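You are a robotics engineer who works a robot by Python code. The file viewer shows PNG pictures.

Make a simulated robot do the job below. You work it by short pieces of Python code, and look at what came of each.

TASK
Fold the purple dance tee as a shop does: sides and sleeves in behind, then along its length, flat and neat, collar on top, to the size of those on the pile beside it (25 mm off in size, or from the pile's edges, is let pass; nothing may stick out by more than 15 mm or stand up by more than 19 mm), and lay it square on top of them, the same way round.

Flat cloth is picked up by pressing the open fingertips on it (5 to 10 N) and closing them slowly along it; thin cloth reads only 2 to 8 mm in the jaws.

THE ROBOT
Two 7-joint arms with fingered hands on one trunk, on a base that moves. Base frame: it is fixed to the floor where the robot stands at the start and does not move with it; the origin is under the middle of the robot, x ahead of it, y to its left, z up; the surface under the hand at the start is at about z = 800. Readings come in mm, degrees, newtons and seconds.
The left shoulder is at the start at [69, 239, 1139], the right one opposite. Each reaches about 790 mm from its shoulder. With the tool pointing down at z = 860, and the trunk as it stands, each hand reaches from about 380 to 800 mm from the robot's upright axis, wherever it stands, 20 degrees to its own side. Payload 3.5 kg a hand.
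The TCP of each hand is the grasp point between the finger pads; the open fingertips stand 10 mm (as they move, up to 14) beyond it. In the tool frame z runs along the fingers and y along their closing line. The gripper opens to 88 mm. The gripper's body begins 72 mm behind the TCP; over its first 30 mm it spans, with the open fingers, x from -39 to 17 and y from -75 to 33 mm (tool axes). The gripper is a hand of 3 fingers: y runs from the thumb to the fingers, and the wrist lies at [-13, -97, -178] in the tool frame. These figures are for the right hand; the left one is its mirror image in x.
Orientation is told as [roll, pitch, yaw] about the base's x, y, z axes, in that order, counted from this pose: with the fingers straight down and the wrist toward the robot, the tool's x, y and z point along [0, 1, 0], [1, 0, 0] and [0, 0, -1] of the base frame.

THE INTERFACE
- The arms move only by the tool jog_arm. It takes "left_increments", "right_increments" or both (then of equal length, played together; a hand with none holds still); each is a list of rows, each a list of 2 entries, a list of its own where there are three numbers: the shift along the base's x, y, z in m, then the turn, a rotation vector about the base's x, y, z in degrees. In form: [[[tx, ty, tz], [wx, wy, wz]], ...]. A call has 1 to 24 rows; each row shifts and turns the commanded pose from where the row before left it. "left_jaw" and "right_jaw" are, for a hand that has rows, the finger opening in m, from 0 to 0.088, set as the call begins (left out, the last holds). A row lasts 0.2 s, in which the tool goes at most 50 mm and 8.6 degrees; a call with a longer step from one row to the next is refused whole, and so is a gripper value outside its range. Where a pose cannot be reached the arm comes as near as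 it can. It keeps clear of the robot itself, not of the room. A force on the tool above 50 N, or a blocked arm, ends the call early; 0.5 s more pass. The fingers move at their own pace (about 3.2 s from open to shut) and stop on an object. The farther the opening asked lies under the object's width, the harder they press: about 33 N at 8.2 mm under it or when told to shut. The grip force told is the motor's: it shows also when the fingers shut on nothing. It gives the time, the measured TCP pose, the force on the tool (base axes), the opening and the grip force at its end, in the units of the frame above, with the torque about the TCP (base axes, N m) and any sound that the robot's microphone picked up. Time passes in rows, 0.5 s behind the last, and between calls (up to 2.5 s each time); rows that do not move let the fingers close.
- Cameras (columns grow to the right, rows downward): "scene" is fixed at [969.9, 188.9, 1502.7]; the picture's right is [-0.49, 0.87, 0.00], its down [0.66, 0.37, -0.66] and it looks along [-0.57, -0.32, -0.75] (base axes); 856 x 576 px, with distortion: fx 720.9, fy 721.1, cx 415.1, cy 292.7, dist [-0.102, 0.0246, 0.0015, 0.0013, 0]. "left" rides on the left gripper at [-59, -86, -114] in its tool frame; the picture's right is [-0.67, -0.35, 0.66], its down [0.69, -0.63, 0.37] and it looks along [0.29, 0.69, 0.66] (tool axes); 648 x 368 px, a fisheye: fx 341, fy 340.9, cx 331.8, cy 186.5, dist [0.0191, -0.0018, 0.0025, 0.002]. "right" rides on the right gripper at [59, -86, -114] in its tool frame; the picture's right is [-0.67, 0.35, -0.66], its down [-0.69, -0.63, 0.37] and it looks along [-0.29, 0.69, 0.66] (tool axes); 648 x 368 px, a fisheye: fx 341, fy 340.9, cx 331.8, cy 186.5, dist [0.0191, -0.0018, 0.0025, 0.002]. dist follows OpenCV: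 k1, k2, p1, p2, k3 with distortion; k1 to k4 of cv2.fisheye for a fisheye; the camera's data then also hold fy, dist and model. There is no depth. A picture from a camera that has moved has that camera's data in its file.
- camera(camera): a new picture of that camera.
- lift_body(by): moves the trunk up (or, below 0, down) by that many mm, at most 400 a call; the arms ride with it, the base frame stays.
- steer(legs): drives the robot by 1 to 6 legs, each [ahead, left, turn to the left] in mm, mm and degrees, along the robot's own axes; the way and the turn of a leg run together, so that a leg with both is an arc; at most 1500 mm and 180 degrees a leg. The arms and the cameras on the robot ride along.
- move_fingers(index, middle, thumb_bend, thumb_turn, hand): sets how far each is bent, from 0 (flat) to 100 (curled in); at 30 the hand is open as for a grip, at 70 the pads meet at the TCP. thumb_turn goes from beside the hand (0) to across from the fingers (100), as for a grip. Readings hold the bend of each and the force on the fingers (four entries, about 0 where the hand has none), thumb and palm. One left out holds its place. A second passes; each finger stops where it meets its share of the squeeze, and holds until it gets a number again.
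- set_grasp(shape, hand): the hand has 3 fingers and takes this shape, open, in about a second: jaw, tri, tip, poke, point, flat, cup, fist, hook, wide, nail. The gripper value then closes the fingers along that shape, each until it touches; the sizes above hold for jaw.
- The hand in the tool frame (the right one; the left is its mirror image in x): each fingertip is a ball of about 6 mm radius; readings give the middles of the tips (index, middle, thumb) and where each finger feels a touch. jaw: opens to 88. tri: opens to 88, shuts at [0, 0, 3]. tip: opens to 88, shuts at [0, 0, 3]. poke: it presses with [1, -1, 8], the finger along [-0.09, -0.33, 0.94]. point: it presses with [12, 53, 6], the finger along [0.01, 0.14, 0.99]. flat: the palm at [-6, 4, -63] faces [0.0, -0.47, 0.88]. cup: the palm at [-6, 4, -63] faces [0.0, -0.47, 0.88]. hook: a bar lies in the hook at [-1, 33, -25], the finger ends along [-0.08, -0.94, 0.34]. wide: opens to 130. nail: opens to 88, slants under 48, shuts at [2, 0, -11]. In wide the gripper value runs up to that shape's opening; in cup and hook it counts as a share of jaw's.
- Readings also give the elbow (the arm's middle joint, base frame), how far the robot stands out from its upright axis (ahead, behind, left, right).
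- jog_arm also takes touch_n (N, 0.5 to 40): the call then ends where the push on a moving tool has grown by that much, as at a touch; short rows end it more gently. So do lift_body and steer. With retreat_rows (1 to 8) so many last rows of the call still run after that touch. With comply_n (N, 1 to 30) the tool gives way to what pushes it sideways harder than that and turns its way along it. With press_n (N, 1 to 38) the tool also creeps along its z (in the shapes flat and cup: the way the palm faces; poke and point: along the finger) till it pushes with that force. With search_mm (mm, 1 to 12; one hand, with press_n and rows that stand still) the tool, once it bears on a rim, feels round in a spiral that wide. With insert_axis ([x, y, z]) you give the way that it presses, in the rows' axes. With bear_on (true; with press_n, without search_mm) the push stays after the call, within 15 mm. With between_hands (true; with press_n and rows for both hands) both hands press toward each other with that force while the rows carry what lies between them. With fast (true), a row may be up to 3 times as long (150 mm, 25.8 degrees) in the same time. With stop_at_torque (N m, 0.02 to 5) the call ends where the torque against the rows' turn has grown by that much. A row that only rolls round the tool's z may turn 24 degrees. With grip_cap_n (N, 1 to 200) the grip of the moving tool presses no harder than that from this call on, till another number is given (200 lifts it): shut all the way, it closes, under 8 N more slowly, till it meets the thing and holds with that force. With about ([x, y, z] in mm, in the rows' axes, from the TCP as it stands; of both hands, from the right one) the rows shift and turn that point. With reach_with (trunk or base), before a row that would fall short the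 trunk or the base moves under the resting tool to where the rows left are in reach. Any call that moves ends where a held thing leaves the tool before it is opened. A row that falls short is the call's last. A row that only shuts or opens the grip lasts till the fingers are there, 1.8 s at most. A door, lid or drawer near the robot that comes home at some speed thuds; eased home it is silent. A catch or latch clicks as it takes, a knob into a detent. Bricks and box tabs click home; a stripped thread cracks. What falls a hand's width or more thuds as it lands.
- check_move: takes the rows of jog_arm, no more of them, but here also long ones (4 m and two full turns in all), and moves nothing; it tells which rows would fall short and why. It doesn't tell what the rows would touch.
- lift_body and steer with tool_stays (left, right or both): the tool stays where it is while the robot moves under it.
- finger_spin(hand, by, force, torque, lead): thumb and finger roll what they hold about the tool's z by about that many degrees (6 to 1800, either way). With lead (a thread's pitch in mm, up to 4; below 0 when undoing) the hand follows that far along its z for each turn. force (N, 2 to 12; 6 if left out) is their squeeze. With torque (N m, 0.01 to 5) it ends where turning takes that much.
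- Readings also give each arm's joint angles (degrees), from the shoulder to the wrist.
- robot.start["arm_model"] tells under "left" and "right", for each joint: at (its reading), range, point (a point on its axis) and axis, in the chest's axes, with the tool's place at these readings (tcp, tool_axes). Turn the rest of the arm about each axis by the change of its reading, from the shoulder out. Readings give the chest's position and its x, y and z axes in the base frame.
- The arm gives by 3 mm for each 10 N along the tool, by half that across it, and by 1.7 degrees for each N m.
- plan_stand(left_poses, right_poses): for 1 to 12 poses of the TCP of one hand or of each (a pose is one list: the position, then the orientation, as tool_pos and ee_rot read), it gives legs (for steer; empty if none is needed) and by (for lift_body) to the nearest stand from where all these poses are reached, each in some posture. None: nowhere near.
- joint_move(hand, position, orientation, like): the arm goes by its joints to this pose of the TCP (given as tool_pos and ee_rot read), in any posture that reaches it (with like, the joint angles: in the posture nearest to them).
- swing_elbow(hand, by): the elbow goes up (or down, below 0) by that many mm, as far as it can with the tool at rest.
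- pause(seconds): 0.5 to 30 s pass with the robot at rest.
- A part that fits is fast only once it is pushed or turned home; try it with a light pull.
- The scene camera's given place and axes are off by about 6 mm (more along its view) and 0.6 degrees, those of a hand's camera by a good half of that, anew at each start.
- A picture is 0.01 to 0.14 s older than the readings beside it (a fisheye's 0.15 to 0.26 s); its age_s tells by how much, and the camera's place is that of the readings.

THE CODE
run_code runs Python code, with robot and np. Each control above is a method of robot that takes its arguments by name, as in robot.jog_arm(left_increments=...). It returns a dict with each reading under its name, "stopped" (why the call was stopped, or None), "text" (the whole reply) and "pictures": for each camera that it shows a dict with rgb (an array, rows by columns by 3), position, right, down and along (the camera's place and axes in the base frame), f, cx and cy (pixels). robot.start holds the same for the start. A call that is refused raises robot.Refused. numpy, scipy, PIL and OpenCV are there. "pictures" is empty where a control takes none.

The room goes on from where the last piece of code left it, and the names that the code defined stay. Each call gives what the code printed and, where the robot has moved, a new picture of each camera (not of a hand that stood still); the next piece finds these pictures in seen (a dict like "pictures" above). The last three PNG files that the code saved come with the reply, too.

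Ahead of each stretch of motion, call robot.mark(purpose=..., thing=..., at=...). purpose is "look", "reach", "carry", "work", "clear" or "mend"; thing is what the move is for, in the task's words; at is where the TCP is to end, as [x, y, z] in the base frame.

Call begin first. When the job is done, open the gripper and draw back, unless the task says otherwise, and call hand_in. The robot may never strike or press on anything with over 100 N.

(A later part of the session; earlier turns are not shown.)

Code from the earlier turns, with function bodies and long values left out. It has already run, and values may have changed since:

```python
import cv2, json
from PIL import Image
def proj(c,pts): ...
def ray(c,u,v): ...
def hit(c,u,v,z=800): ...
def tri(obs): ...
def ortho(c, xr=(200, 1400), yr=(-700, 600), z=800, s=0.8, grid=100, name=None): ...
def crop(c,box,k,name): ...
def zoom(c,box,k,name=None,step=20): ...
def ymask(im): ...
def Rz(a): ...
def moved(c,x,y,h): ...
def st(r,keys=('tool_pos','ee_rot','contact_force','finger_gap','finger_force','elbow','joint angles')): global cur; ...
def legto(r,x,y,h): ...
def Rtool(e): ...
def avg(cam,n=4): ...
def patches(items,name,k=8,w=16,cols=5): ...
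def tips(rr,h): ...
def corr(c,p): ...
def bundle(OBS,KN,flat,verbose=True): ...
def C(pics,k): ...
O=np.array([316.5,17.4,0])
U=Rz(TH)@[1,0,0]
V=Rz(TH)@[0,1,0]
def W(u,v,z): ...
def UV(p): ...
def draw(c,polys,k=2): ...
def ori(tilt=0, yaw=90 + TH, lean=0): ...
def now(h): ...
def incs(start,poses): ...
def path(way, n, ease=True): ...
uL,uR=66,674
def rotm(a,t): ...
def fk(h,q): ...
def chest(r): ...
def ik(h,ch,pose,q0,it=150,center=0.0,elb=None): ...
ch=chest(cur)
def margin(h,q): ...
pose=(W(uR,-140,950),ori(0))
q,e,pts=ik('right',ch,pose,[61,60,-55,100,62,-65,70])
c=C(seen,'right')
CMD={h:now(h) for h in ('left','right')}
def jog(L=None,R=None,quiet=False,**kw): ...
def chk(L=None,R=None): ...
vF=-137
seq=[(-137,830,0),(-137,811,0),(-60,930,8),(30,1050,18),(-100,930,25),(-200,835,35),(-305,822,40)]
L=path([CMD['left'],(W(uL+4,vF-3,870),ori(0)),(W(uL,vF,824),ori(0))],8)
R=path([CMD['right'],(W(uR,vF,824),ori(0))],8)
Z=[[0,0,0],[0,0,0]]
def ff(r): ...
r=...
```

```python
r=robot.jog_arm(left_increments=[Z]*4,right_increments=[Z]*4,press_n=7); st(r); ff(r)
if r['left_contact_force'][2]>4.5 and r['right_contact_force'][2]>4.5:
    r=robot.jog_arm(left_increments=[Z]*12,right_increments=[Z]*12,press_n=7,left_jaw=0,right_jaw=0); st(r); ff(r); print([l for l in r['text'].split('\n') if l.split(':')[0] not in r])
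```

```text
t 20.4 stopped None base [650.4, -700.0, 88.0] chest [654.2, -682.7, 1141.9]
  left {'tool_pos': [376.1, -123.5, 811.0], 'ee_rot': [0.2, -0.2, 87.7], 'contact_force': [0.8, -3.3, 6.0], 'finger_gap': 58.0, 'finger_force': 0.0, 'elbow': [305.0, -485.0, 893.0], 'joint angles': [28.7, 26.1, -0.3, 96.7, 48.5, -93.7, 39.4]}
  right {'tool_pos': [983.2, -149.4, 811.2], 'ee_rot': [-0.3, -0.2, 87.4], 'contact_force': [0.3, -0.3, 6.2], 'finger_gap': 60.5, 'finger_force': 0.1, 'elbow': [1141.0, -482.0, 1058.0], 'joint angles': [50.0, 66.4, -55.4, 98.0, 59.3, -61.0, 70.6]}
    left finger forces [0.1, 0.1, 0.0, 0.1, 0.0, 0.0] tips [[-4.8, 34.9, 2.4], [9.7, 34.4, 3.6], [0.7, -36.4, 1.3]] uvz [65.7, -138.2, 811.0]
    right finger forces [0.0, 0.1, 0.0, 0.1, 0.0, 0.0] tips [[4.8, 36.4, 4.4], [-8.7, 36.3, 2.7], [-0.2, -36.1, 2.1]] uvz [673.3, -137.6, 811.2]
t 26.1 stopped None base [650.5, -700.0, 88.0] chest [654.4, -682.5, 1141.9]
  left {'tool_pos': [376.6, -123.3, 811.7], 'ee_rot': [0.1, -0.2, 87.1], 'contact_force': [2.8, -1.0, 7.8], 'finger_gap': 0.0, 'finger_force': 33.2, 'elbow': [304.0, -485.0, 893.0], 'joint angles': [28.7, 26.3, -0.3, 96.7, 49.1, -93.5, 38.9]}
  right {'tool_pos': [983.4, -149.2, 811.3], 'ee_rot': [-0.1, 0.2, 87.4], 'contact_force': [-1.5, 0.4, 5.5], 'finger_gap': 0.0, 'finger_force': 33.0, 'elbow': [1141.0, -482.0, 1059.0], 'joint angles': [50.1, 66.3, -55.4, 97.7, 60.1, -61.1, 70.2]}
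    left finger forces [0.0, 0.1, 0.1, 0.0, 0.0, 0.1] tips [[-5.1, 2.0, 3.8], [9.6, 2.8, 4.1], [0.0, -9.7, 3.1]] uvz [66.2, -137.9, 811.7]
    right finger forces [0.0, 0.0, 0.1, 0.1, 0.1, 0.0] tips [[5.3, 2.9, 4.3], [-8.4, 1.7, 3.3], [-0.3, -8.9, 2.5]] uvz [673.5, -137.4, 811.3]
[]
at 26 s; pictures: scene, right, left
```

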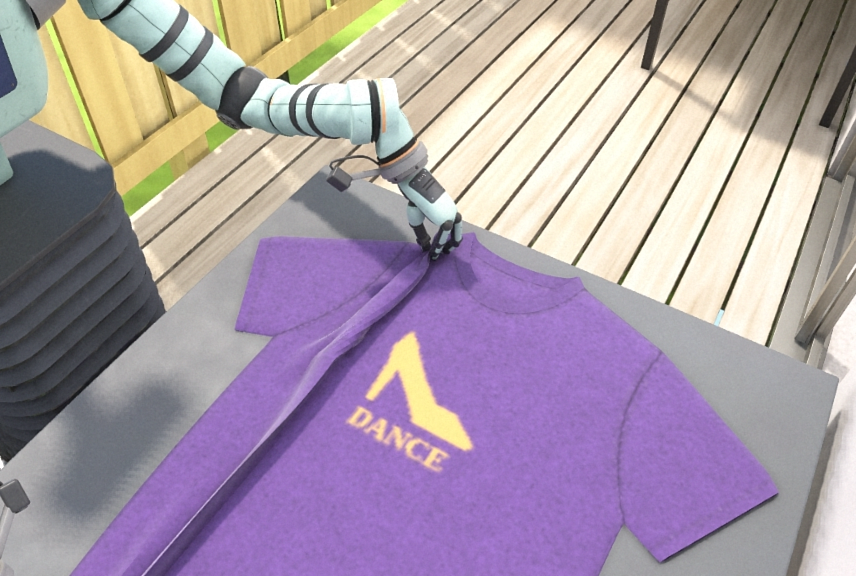

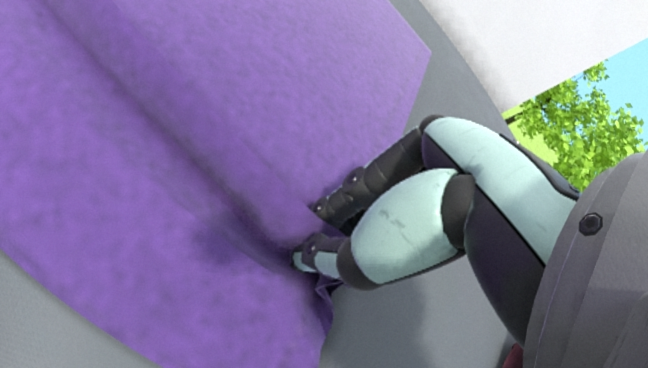

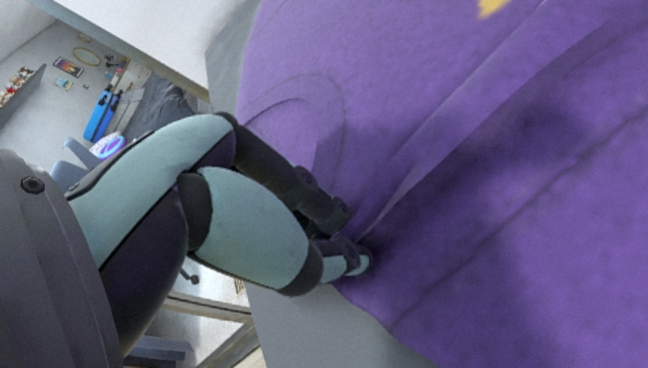

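```python
P4=dict(seen)
zoom(P4['scene'],(290,200,510,400),5,'a.png')
a=zoom(P4['right'],(240,170,400,360),4); b=zoom(P4['left'],(280,130,440,320),4); Image.fromarray(np.hstack([a,b])).save('b.png')
def orthoUV(c,ur=(-60,800),vr=(-420,420),z=803,s=1.2,grid=50,name=None):
    # picture: right=+u, up=+v (as seen from the robot's side of the table)
    us=ur[0]+np.arange(int((ur[1]-ur[0])*s))/s; vs=vr[1]-np.arange(int((vr[1]-vr[0])*s))/s
    Vv,Uu=np.meshgrid(vs,us,indexing='ij'); X=O+Uu[...,None]*U+Vv[...,None]*V+[0,0,z]
    a,b=proj(c,X); im=cv2.remap(np.ascontiguousarray(c['rgb']),a.astype('f4'),b.astype('f4'),cv2.INTER_CUBIC)
    if grid:
        ov=im.copy(); gu=range(int(np.ceil(ur[0]/grid))*grid,int(ur[1])+1,grid); gv=range(int(np.ceil(vr[0]/grid))*grid,int(vr[1])+1,grid)
        for u in gu: x=int(round((u-ur[0])*s)); cv2.line(ov,(x,0),(x,im.shape[0]),(255,255,255),1)
        for v in gv: y=int(round((vr[1]-v)*s)); cv2.line(ov,(0,y),(im.shape[1],y),(255,255,255),1)
        im=cv2.addWeighted(im,0.78,ov,0.22,0)
        for u in gu: cv2.putText(im,str(u),(int((u-ur[0])*s)+2,12),0,0.4,(255,255,0),1)
        for v in gv: cv2.putText(im,str(v),(2,int((vr[1]-v)*s)-2),0,0.4,(255,255,0),1)
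    if name: Image.fromarray(im).save(name)
    return im
_=orthoUV(C(P4,'scene'),name='c.png')
```

```text
at 26 s; pictures: a.png, b.png, c.png
```

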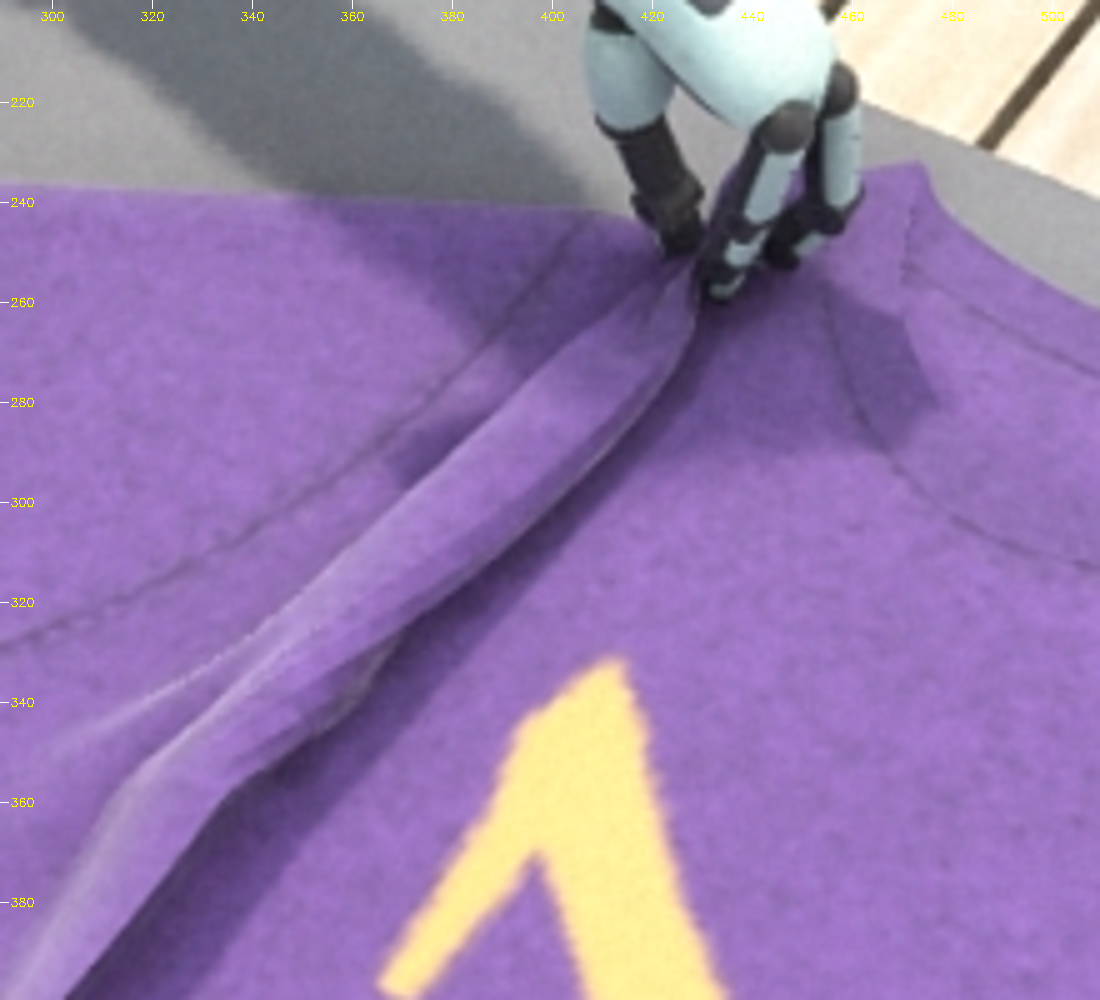

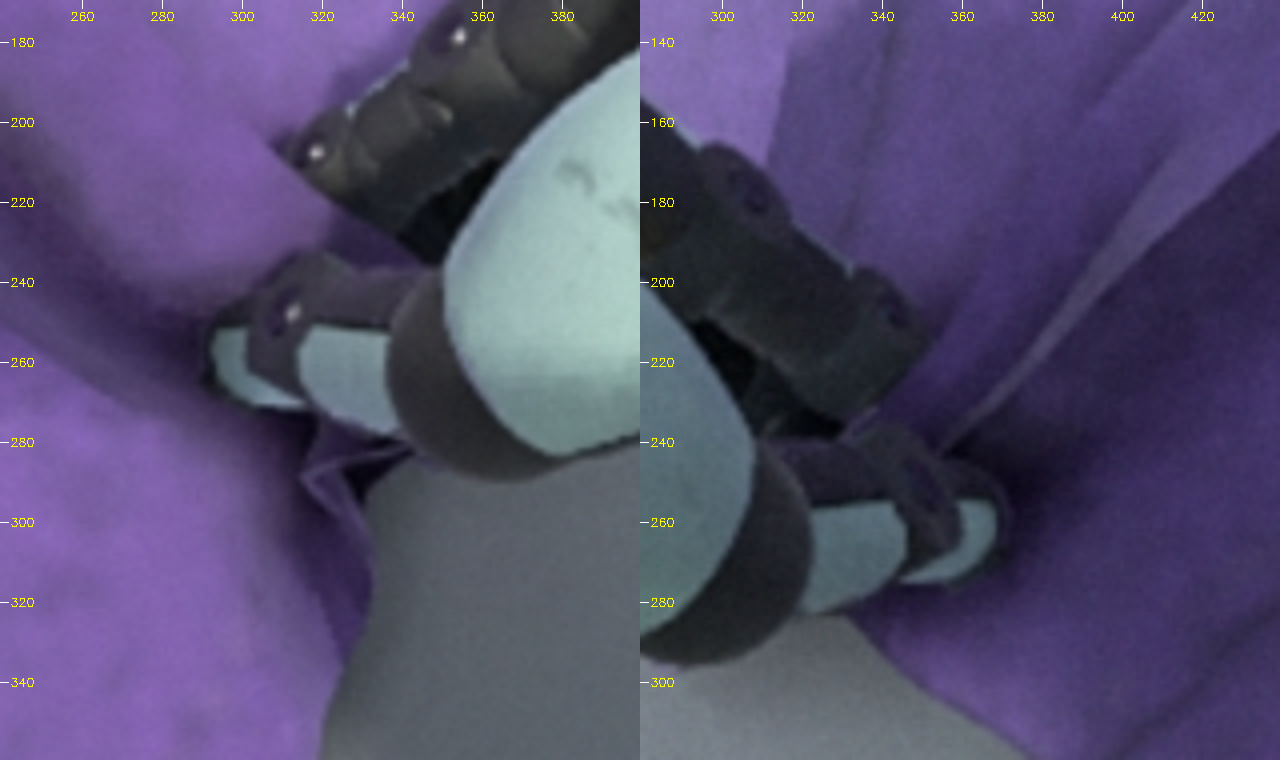

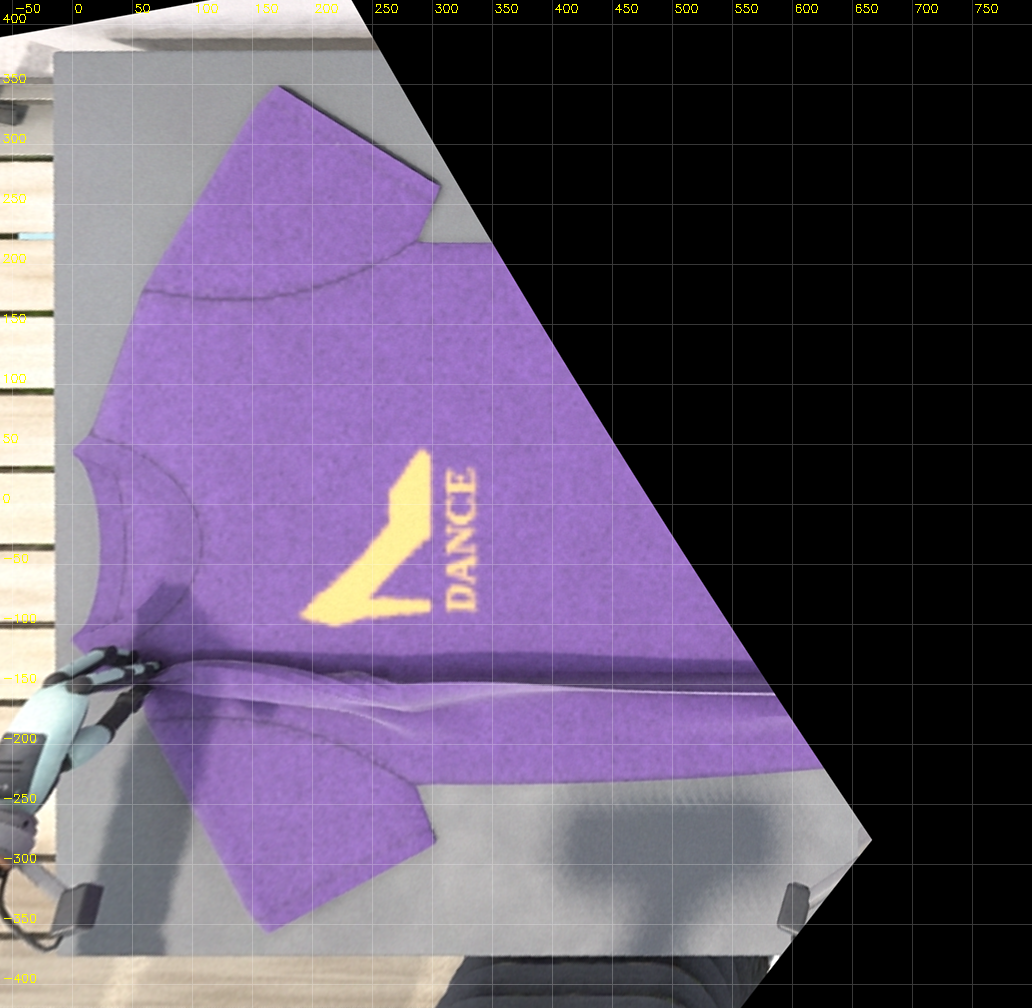

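```python
CMD={'left':(W(uL,vF,810),ori(0)),'right':(W(uR,vF,810),ori(0))}
robot.mark(purpose='work',thing='purple dance tee: fold near side and sleeve in behind',at=W(uL,30,1050).tolist())
def both(seq,n,du=0,ease=True):
    L=path([CMD['left']]+[(W(uL-du,v,z),ori(t)) for v,z,t in seq],n,ease); R=path([CMD['right']]+[(W(uR+du,v,z),ori(t)) for v,z,t in seq],n,ease); return L,R
r=jog(*both([(-130,835,1),(-100,880,5)],6,du=1))
```

```text
t 28.3 stopped None base [650.5, -700.0, 88.0] chest [654.3, -680.9, 1141.8]
  left {'tool_pos': [377.0, -86.6, 877.2], 'ee_rot': [0.0, -5.2, 87.6], 'contact_force': [1.1, -0.7, 0.6], 'finger_gap': 0.0, 'finger_force': 33.3, 'elbow': [305.0, -450.0, 916.0], 'joint angles': [36.1, 27.7, 1.6, 96.3, 51.1, -96.9, 40.7]}
  right {'tool_pos': [986.0, -112.4, 878.1], 'ee_rot': [-0.1, -4.6, 87.4], 'contact_force': [-1.7, -0.9, -1.4], 'finger_gap': 0.0, 'finger_force': 33.0, 'elbow': [1140.0, -470.0, 1082.0], 'joint angles': [55.8, 67.9, -52.4, 97.1, 64.3, -63.6, 68.2]}
    left uvz [65.0, -101.3, 877.2] cmd [65.0, -100.0, 880.0]
    right uvz [674.5, -100.5, 878.1] cmd [675.0, -100.0, 880.0]
at 28 s; pictures: scene, right, left
```

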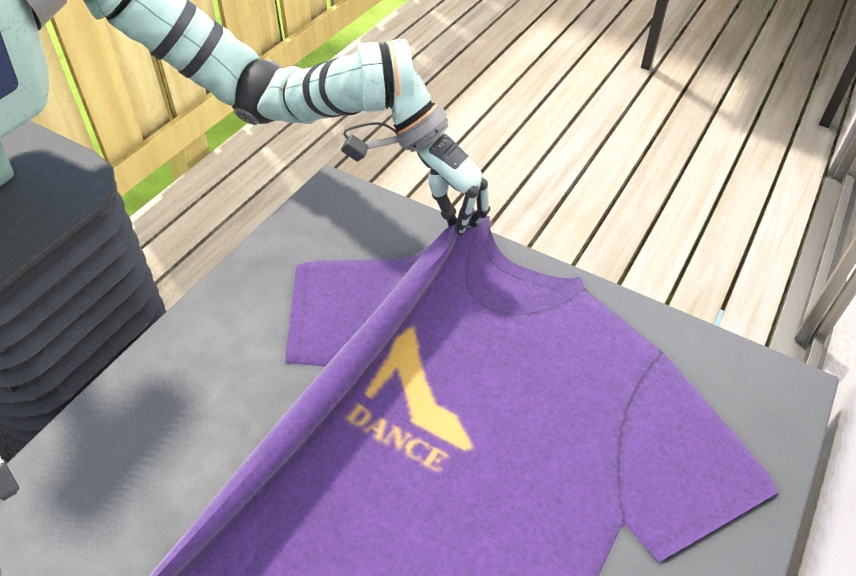

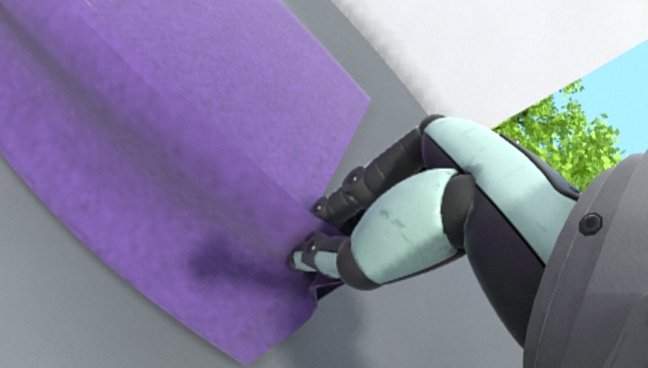

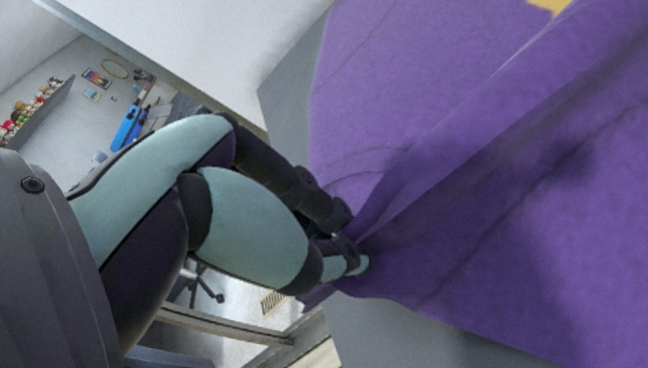

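```python
r=jog(*both([(30,1045,16)],12,du=1))
```

```text
t 32.0 stopped None base [650.4, -700.0, 88.0] chest [654.3, -680.3, 1141.8]
  left {'tool_pos': [383.2, 43.7, 1042.1], 'ee_rot': [0.0, -15.8, 87.4], 'contact_force': [0.1, -1.0, -2.0], 'finger_gap': 0.0, 'finger_force': 32.6, 'elbow': [334.0, -343.9, 1040.0], 'joint angles': [66.4, 31.2, 0.7, 68.0, 49.0, -87.7, 32.1]}
  right {'tool_pos': [991.7, 18.0, 1042.5], 'ee_rot': [-0.1, -15.9, 87.5], 'contact_force': [-1.2, -1.0, -1.7], 'finger_gap': 0.0, 'finger_force': 33.2, 'elbow': [1081.0, -396.0, 1131.0], 'joint angles': [77.4, 57.1, -47.8, 68.8, 72.4, -64.6, 48.4]}
    left uvz [65.5, 29.2, 1042.1] cmd [65.0, 30.0, 1045.0]
    right uvz [674.5, 30.1, 1042.5] cmd [675.0, 30.0, 1045.0]
at 32 s; pictures: scene, right, left
```

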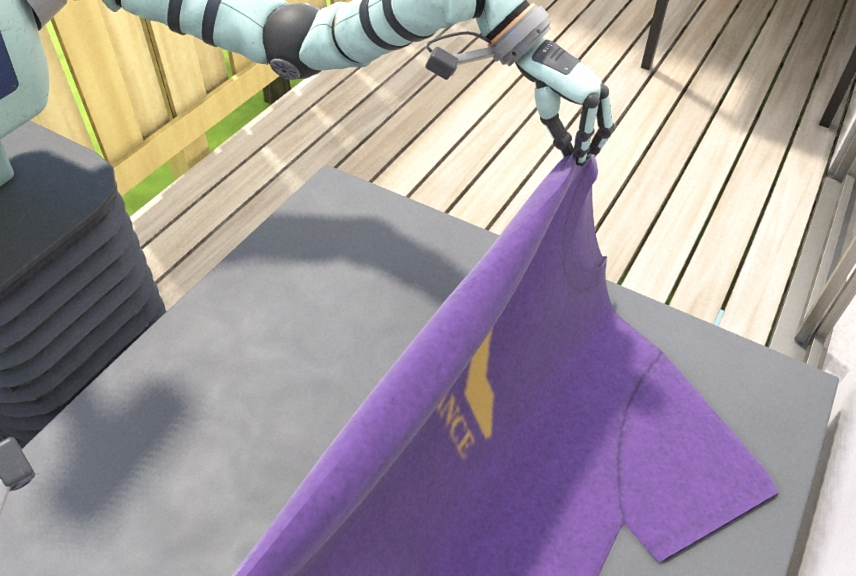

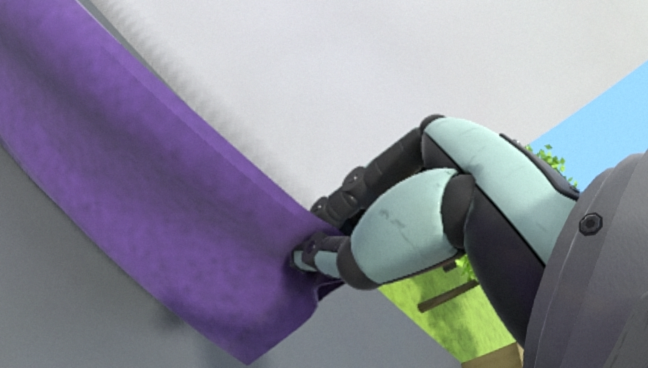

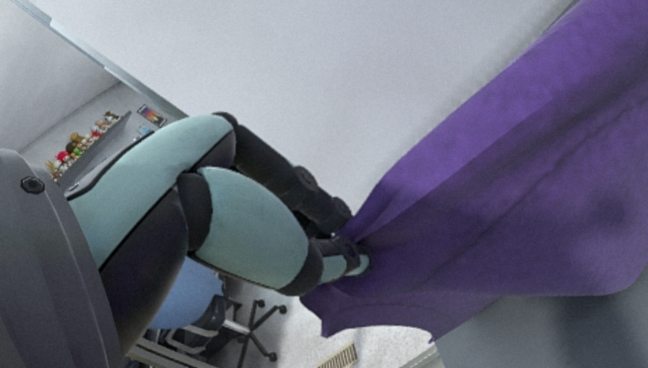

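```python
P5=dict(seen)
def bright(c,g=0.6,k=2):
    im=(255*(c['rgb']/255.)**g).astype('u1'); return cv2.resize(im,None,fx=k,fy=k,interpolation=cv2.INTER_CUBIC)
Image.fromarray(np.vstack([bright(P5['left']),bright(P5['right'])])).save('a.png')
def hitplane(c,a,b,axis,val):
    d=ray(c,a,b); n={'u':U,'v':V}[axis]; t=(val-(c['position']-O)@n)/(d@n); return UV(c['position']+t*d)
c=C(P5,'left'); print('sleeve tip',hitplane(c,622,290,'u',173),hitplane(c,622,290,'v',30),'seam',hitplane(c,412,305,'u',60))
c=C(P5,'right'); print('hem corner',hitplane(c,248,364,'u',704),hitplane(c,248,364,'v',30),[hitplane(c,*p,'v',30).tolist() for p in ((160,300),(80,222),(5,150))])
```

```text
sleeve tip [173.   29.2 750.2] [173.3  30.  747.7] seam [ 60.   18.1 989.8]
hem corner [704.   -4.3 971.6] [737.9  30.  908.7] [[656.1, 30.0, 909.0], [581.0, 30.0, 914.7], [501.2, 30.0, 902.2]]
at 32 s; pictures: a.png
```

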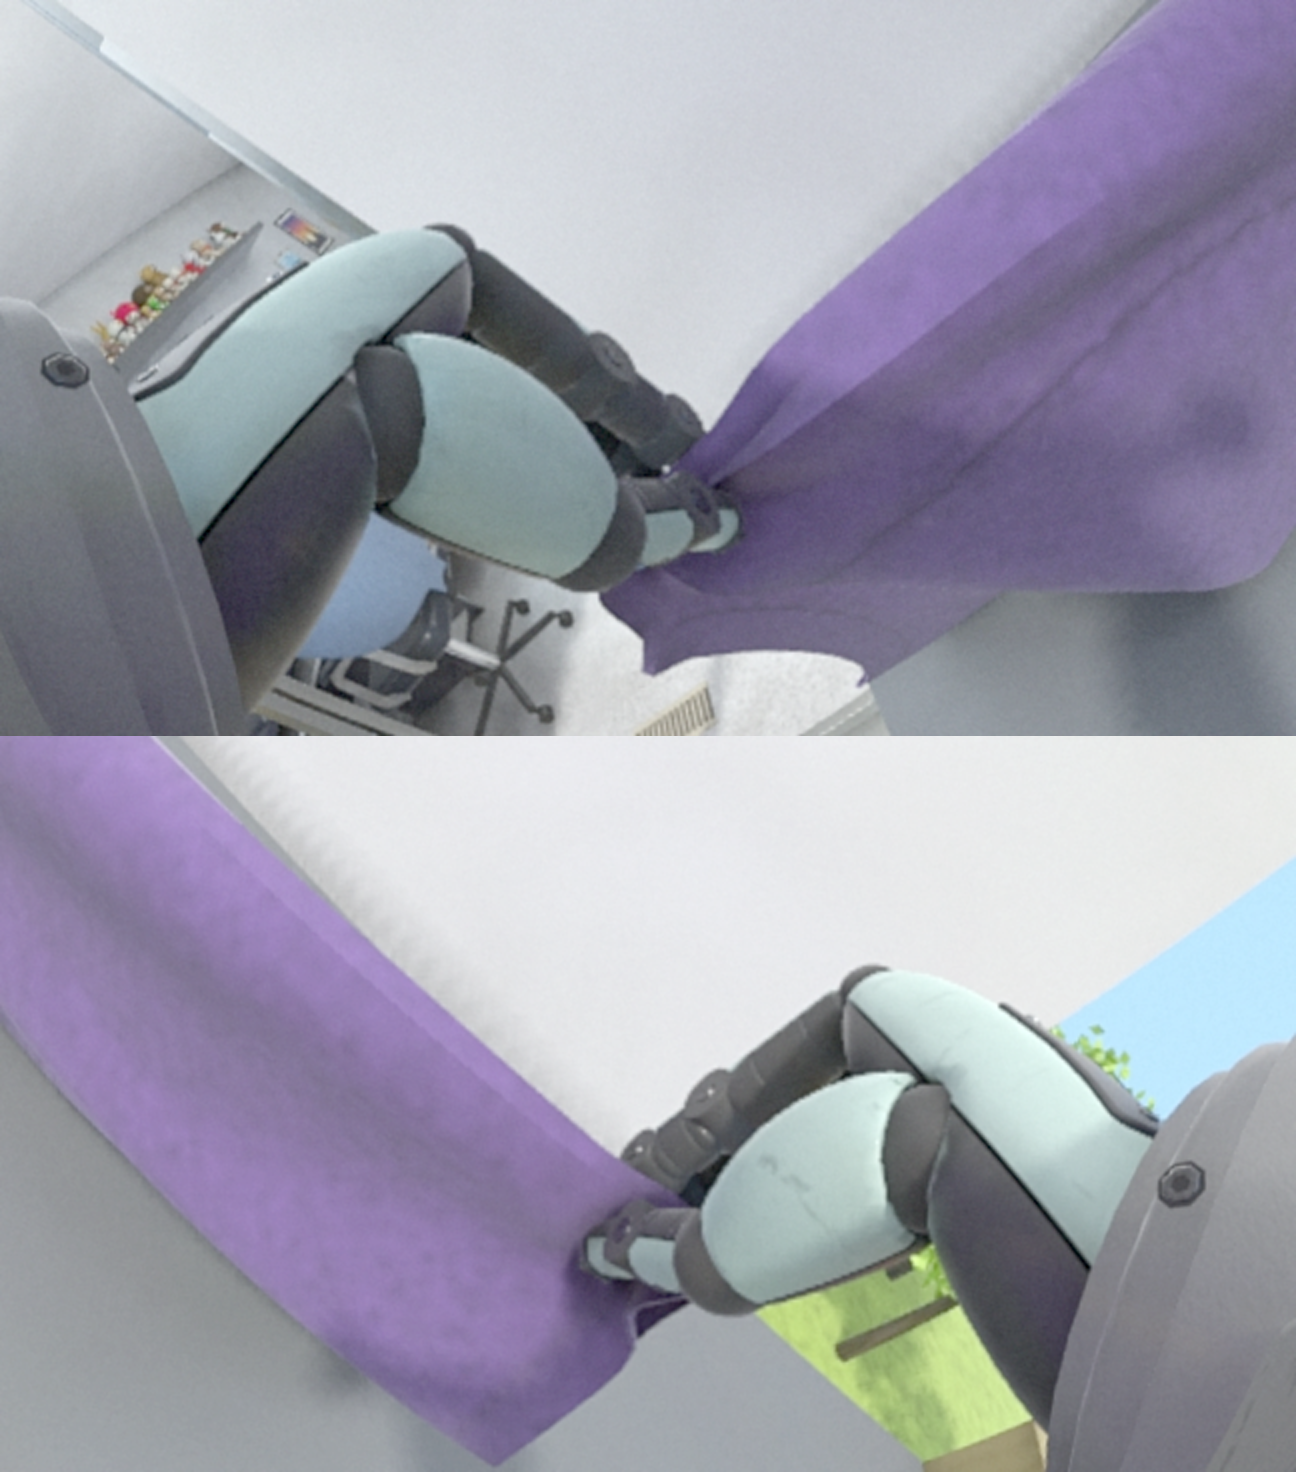

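```python
robot.mark(purpose='work',thing='purple dance tee: fold near side and sleeve in behind',at=W(uL,-305,825).tolist())
r=jog(*both([(-20,1010,18),(-150,905,26)],12,du=1))
Image.fromarray(np.vstack([bright(r['pictures'][k]) for k in ('left','right')])).save('a.png') if r['pictures'] else None
```

```text
t 35.0 stopped None base [650.4, -700.0, 87.9] chest [654.3, -681.4, 1142.1]
  left {'tool_pos': [374.7, -136.7, 902.1], 'ee_rot': [-0.1, -25.9, 87.4], 'contact_force': [-0.5, -0.6, 0.1], 'finger_gap': 0.0, 'finger_force': 33.3, 'elbow': [286.0, -542.0, 877.0], 'joint angles': [17.7, 27.4, 3.6, 118.3, 37.3, -75.2, 36.5]}
  right {'tool_pos': [984.1, -161.8, 903.1], 'ee_rot': [0.0, -25.5, 87.3], 'contact_force': [-1.7, -0.4, 0.0], 'finger_gap': 0.0, 'finger_force': 32.4, 'elbow': [1173.0, -543.0, 1072.0], 'joint angles': [35.7, 75.8, -42.1, 119.2, 27.0, -58.4, 92.4]}
    left uvz [64.9, -151.4, 902.1] cmd [65.0, -150.0, 905.0]
    right uvz [674.8, -149.9, 903.1] cmd [675.0, -150.0, 905.0]
at 35 s; pictures: scene, right, left
```

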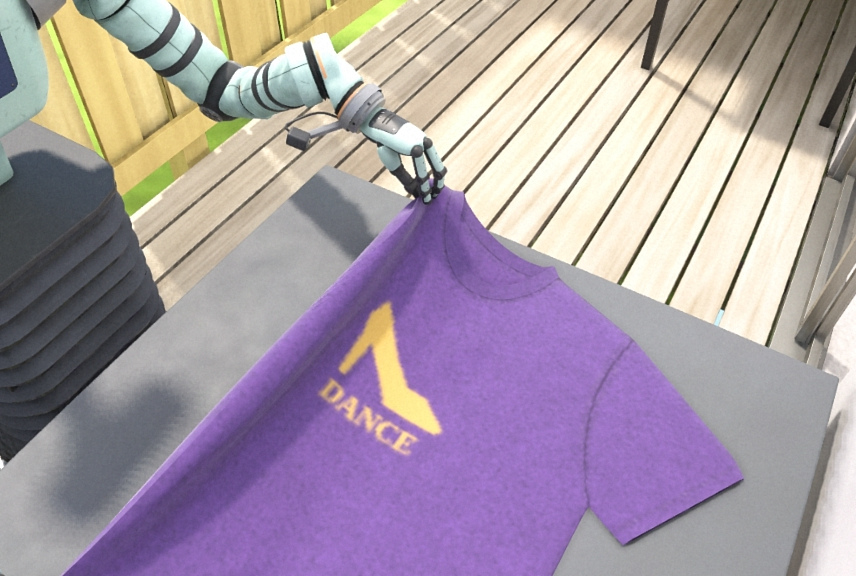

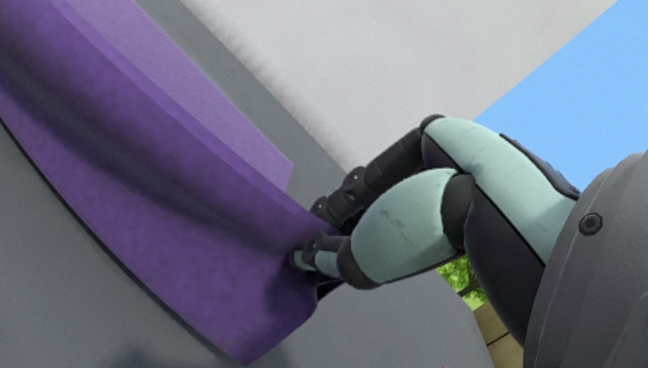

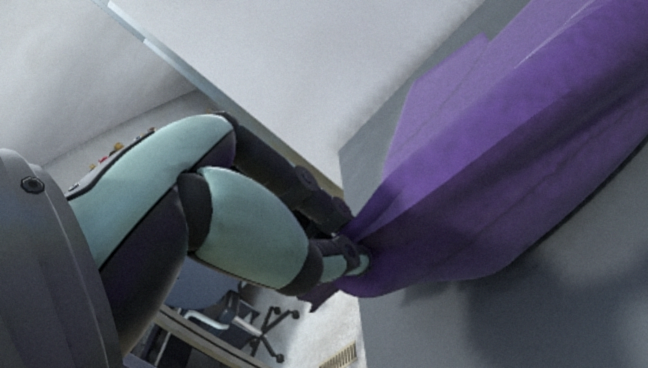

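```python
L,R=both([(-200,872,29),(-262,834,33),(-305,826,35)],12,du=1)
t=chk(L,R)
if 'every row' in t: r=jog(L,R)
```

```text
every row is in reach
left fingertips at the last pose, as now bent (base frame): [[373.0, -287.0, 822.0], [358.0, -286.0, 822.0], [368.0, -297.0, 816.0]]
right fingertips at the last pose, as now bent (base frame): [[972.0, -312.0, 822.0], [987.0, -314.0, 822.0], [977.0, -322.0, 817.0]]
t 39.2 stopped None base [650.4, -700.0, 88.0] chest [654.3, -682.1, 1141.5]
  left {'tool_pos': [368.4, -291.9, 823.9], 'ee_rot': [0.2, -34.9, 87.3], 'contact_force': [0.9, 0.1, 2.1], 'finger_gap': 0.0, 'finger_force': 33.3, 'elbow': [306.0, -755.0, 881.0], 'joint angles': [-20.8, 20.8, 1.2, 133.0, 15.8, -36.3, 24.3]}
  right {'tool_pos': [977.2, -317.1, 823.9], 'ee_rot': [-0.1, -34.6, 87.5], 'contact_force': [-1.0, -1.6, 0.1], 'finger_gap': 0.0, 'finger_force': 33.0, 'elbow': [1179.0, -671.0, 1033.0], 'joint angles': [-4.1, 73.4, -36.6, 133.9, -23.5, -61.3, 117.4]}
    left uvz [65.3, -306.7, 823.9] cmd [65.0, -305.0, 826.0]
    right uvz [674.7, -305.4, 823.9] cmd [675.0, -305.0, 826.0]
at 39 s; pictures: scene, right, left
```

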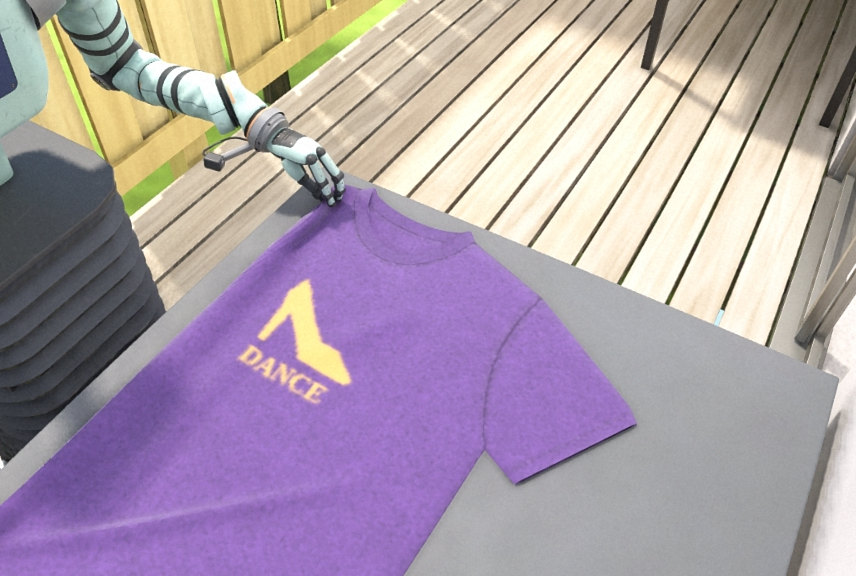

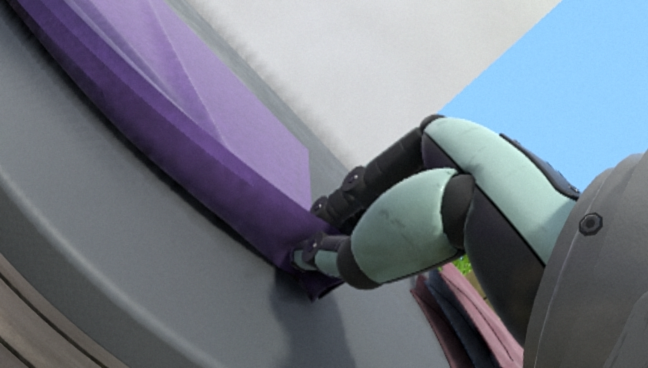

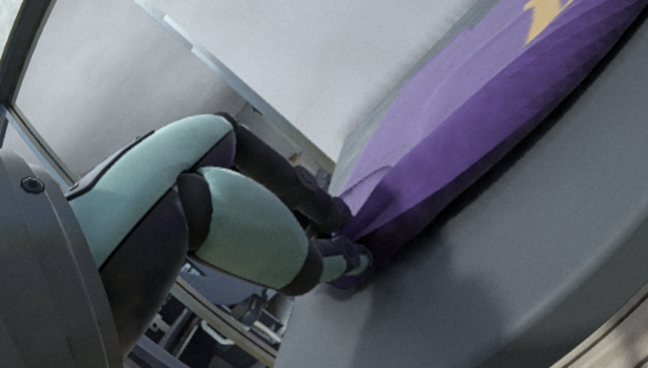

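```python
P6=dict(seen)
_=orthoUV(C(P6,'scene'),vr=(-420,260),z=805,s=1.4,name='a.png')
Image.fromarray(np.vstack([bright(P6[k]) for k in ('left','right')])).save('b.png')
```

```text
at 39 s; pictures: a.png, b.png
```

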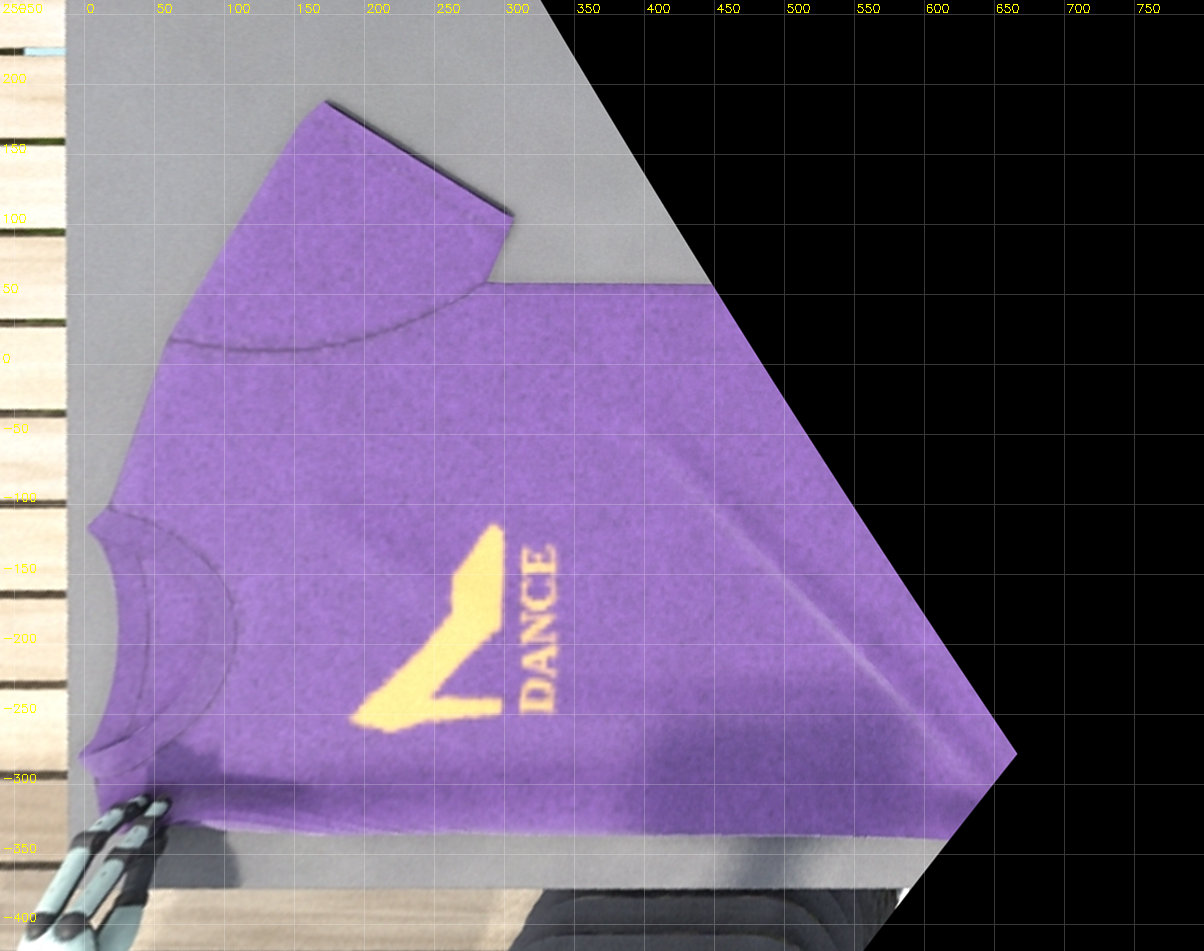

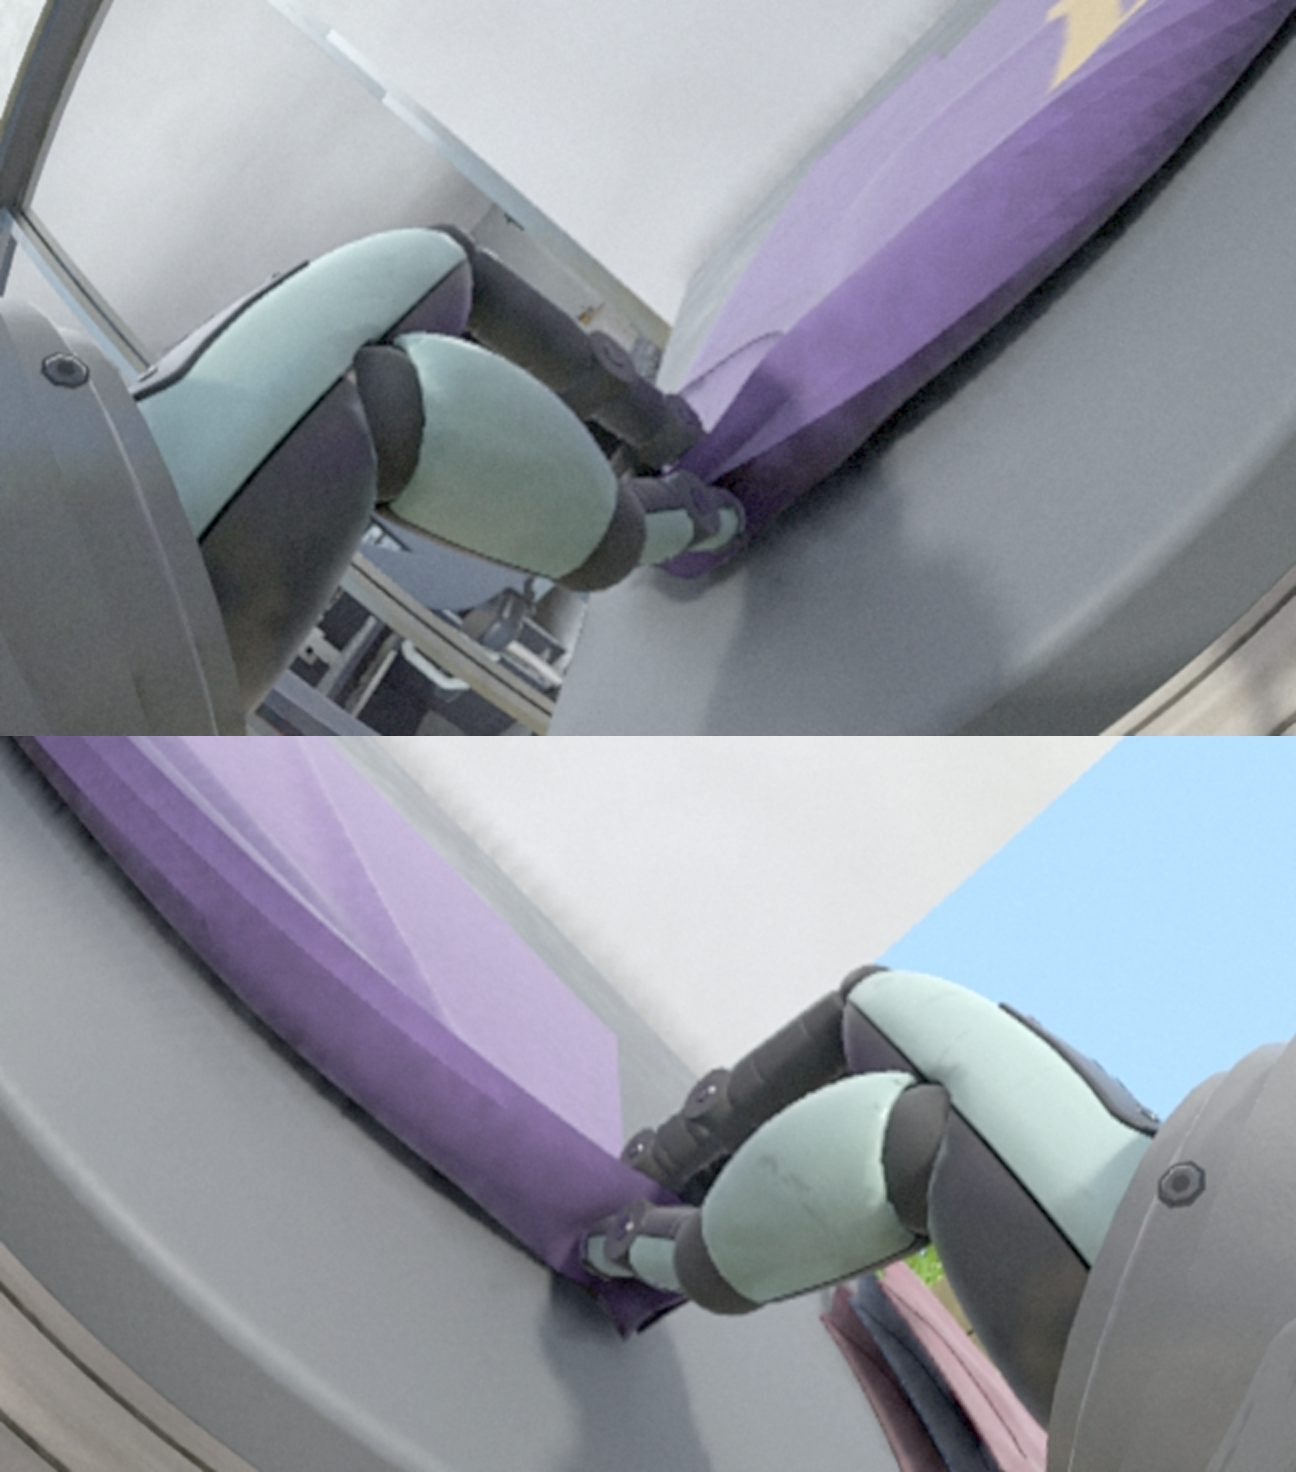

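```python
robot.mark(purpose='clear',thing='purple dance tee, near fold',at=W(uL,-330,880).tolist())
L,R=both([(-322,850,35),(-330,885,30)],5,du=1)
L=[CMD['left']]+L; R=[CMD['right']]+R
t=chk(L,R)
r=jog(L,R,left_jaw=0.022,right_jaw=0.022)
```

```text
left hand would fall short: row 5, 6 (row 5: joint 4 at its end (1 is at the shoulder); short by 5.0 mm and 1.0 degrees; another posture of the arm reaches the last pose; with reach_with the robot looks for a place from which the rows are in reach)
right hand would fall short: row 5, 6 (row 5: joint 4 at its end (1 is at the shoulder); short by 6.0 mm and 1.0 degrees; another posture of the arm reaches the last pose; with reach_with the robot looks for a place from which the rows are in reach)
left fingertips at the last pose, as now bent (base frame): [[372.0, -312.0, 881.0], [357.0, -311.0, 881.0], [367.0, -323.0, 876.0]]
right fingertips at the last pose, as now bent (base frame): [[971.0, -337.0, 881.0], [986.0, -339.0, 881.0], [976.0, -347.0, 876.0]]
t 41.4 stopped None base [650.4, -700.0, 88.0] chest [654.3, -681.9, 1140.9]
  left {'tool_pos': [367.4, -314.9, 868.0], 'ee_rot': [0.2, -32.1, 87.3], 'contact_force': [0.1, -2.2, -0.2], 'finger_gap': 22.0, 'finger_force': 0.1, 'elbow': [283.0, -762.0, 895.0], 'joint angles': [-22.8, 25.3, 4.2, 144.0, 22.3, -49.9, 31.7]}
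  right {'tool_pos': [977.1, -339.9, 866.8], 'ee_rot': [0.0, -31.9, 87.5], 'contact_force': [-1.2, -2.2, -1.4], 'finger_gap': 23.0, 'finger_force': 0.1, 'elbow': [1181.0, -707.0, 1050.0], 'joint angles': [-16.8, 74.2, -19.1, 143.9, -11.3, -60.0, 105.7]}
    left uvz [65.3, -329.8, 868.0] cmd [65.0, -330.0, 885.0]
    right uvz [675.6, -328.1, 866.8] cmd [675.0, -330.0, 885.0]
at 41 s; pictures: scene, right, left
```

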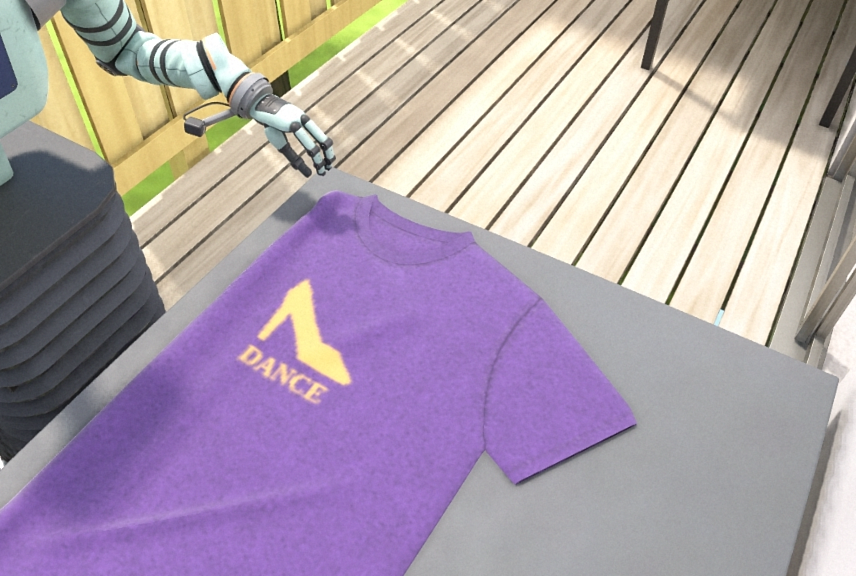

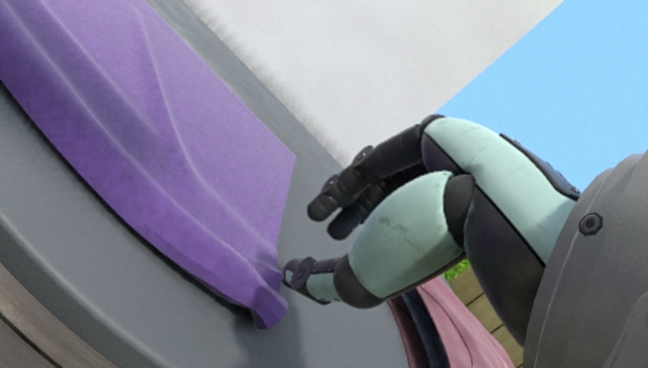

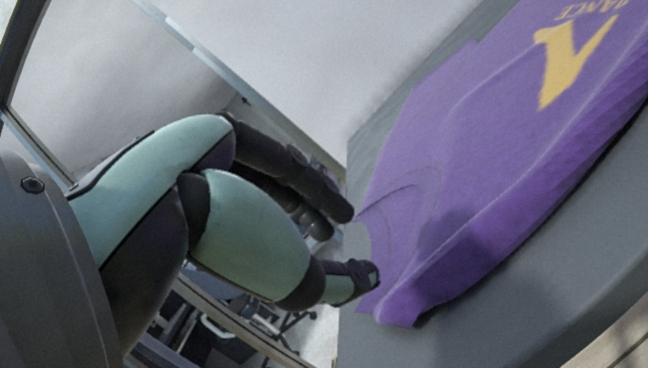

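```python
P7=dict(seen)
_=orthoUV(C(P7,'scene'),vr=(-420,260),z=805,s=1.4,name='a.png')
def enh(c,box,k,g=0.7):
    d=dict(c); d['rgb']=(255*(c['rgb']/255.)**g).astype('u1'); return zoom(d,box,k)
Image.fromarray(enh(P7['left'],(330,0,648,350),3)).save('b.png')
Image.fromarray(enh(P7['right'],(0,0,340,350),3)).save('c.png')
```

```text
at 41 s; pictures: a.png, b.png, c.png
```

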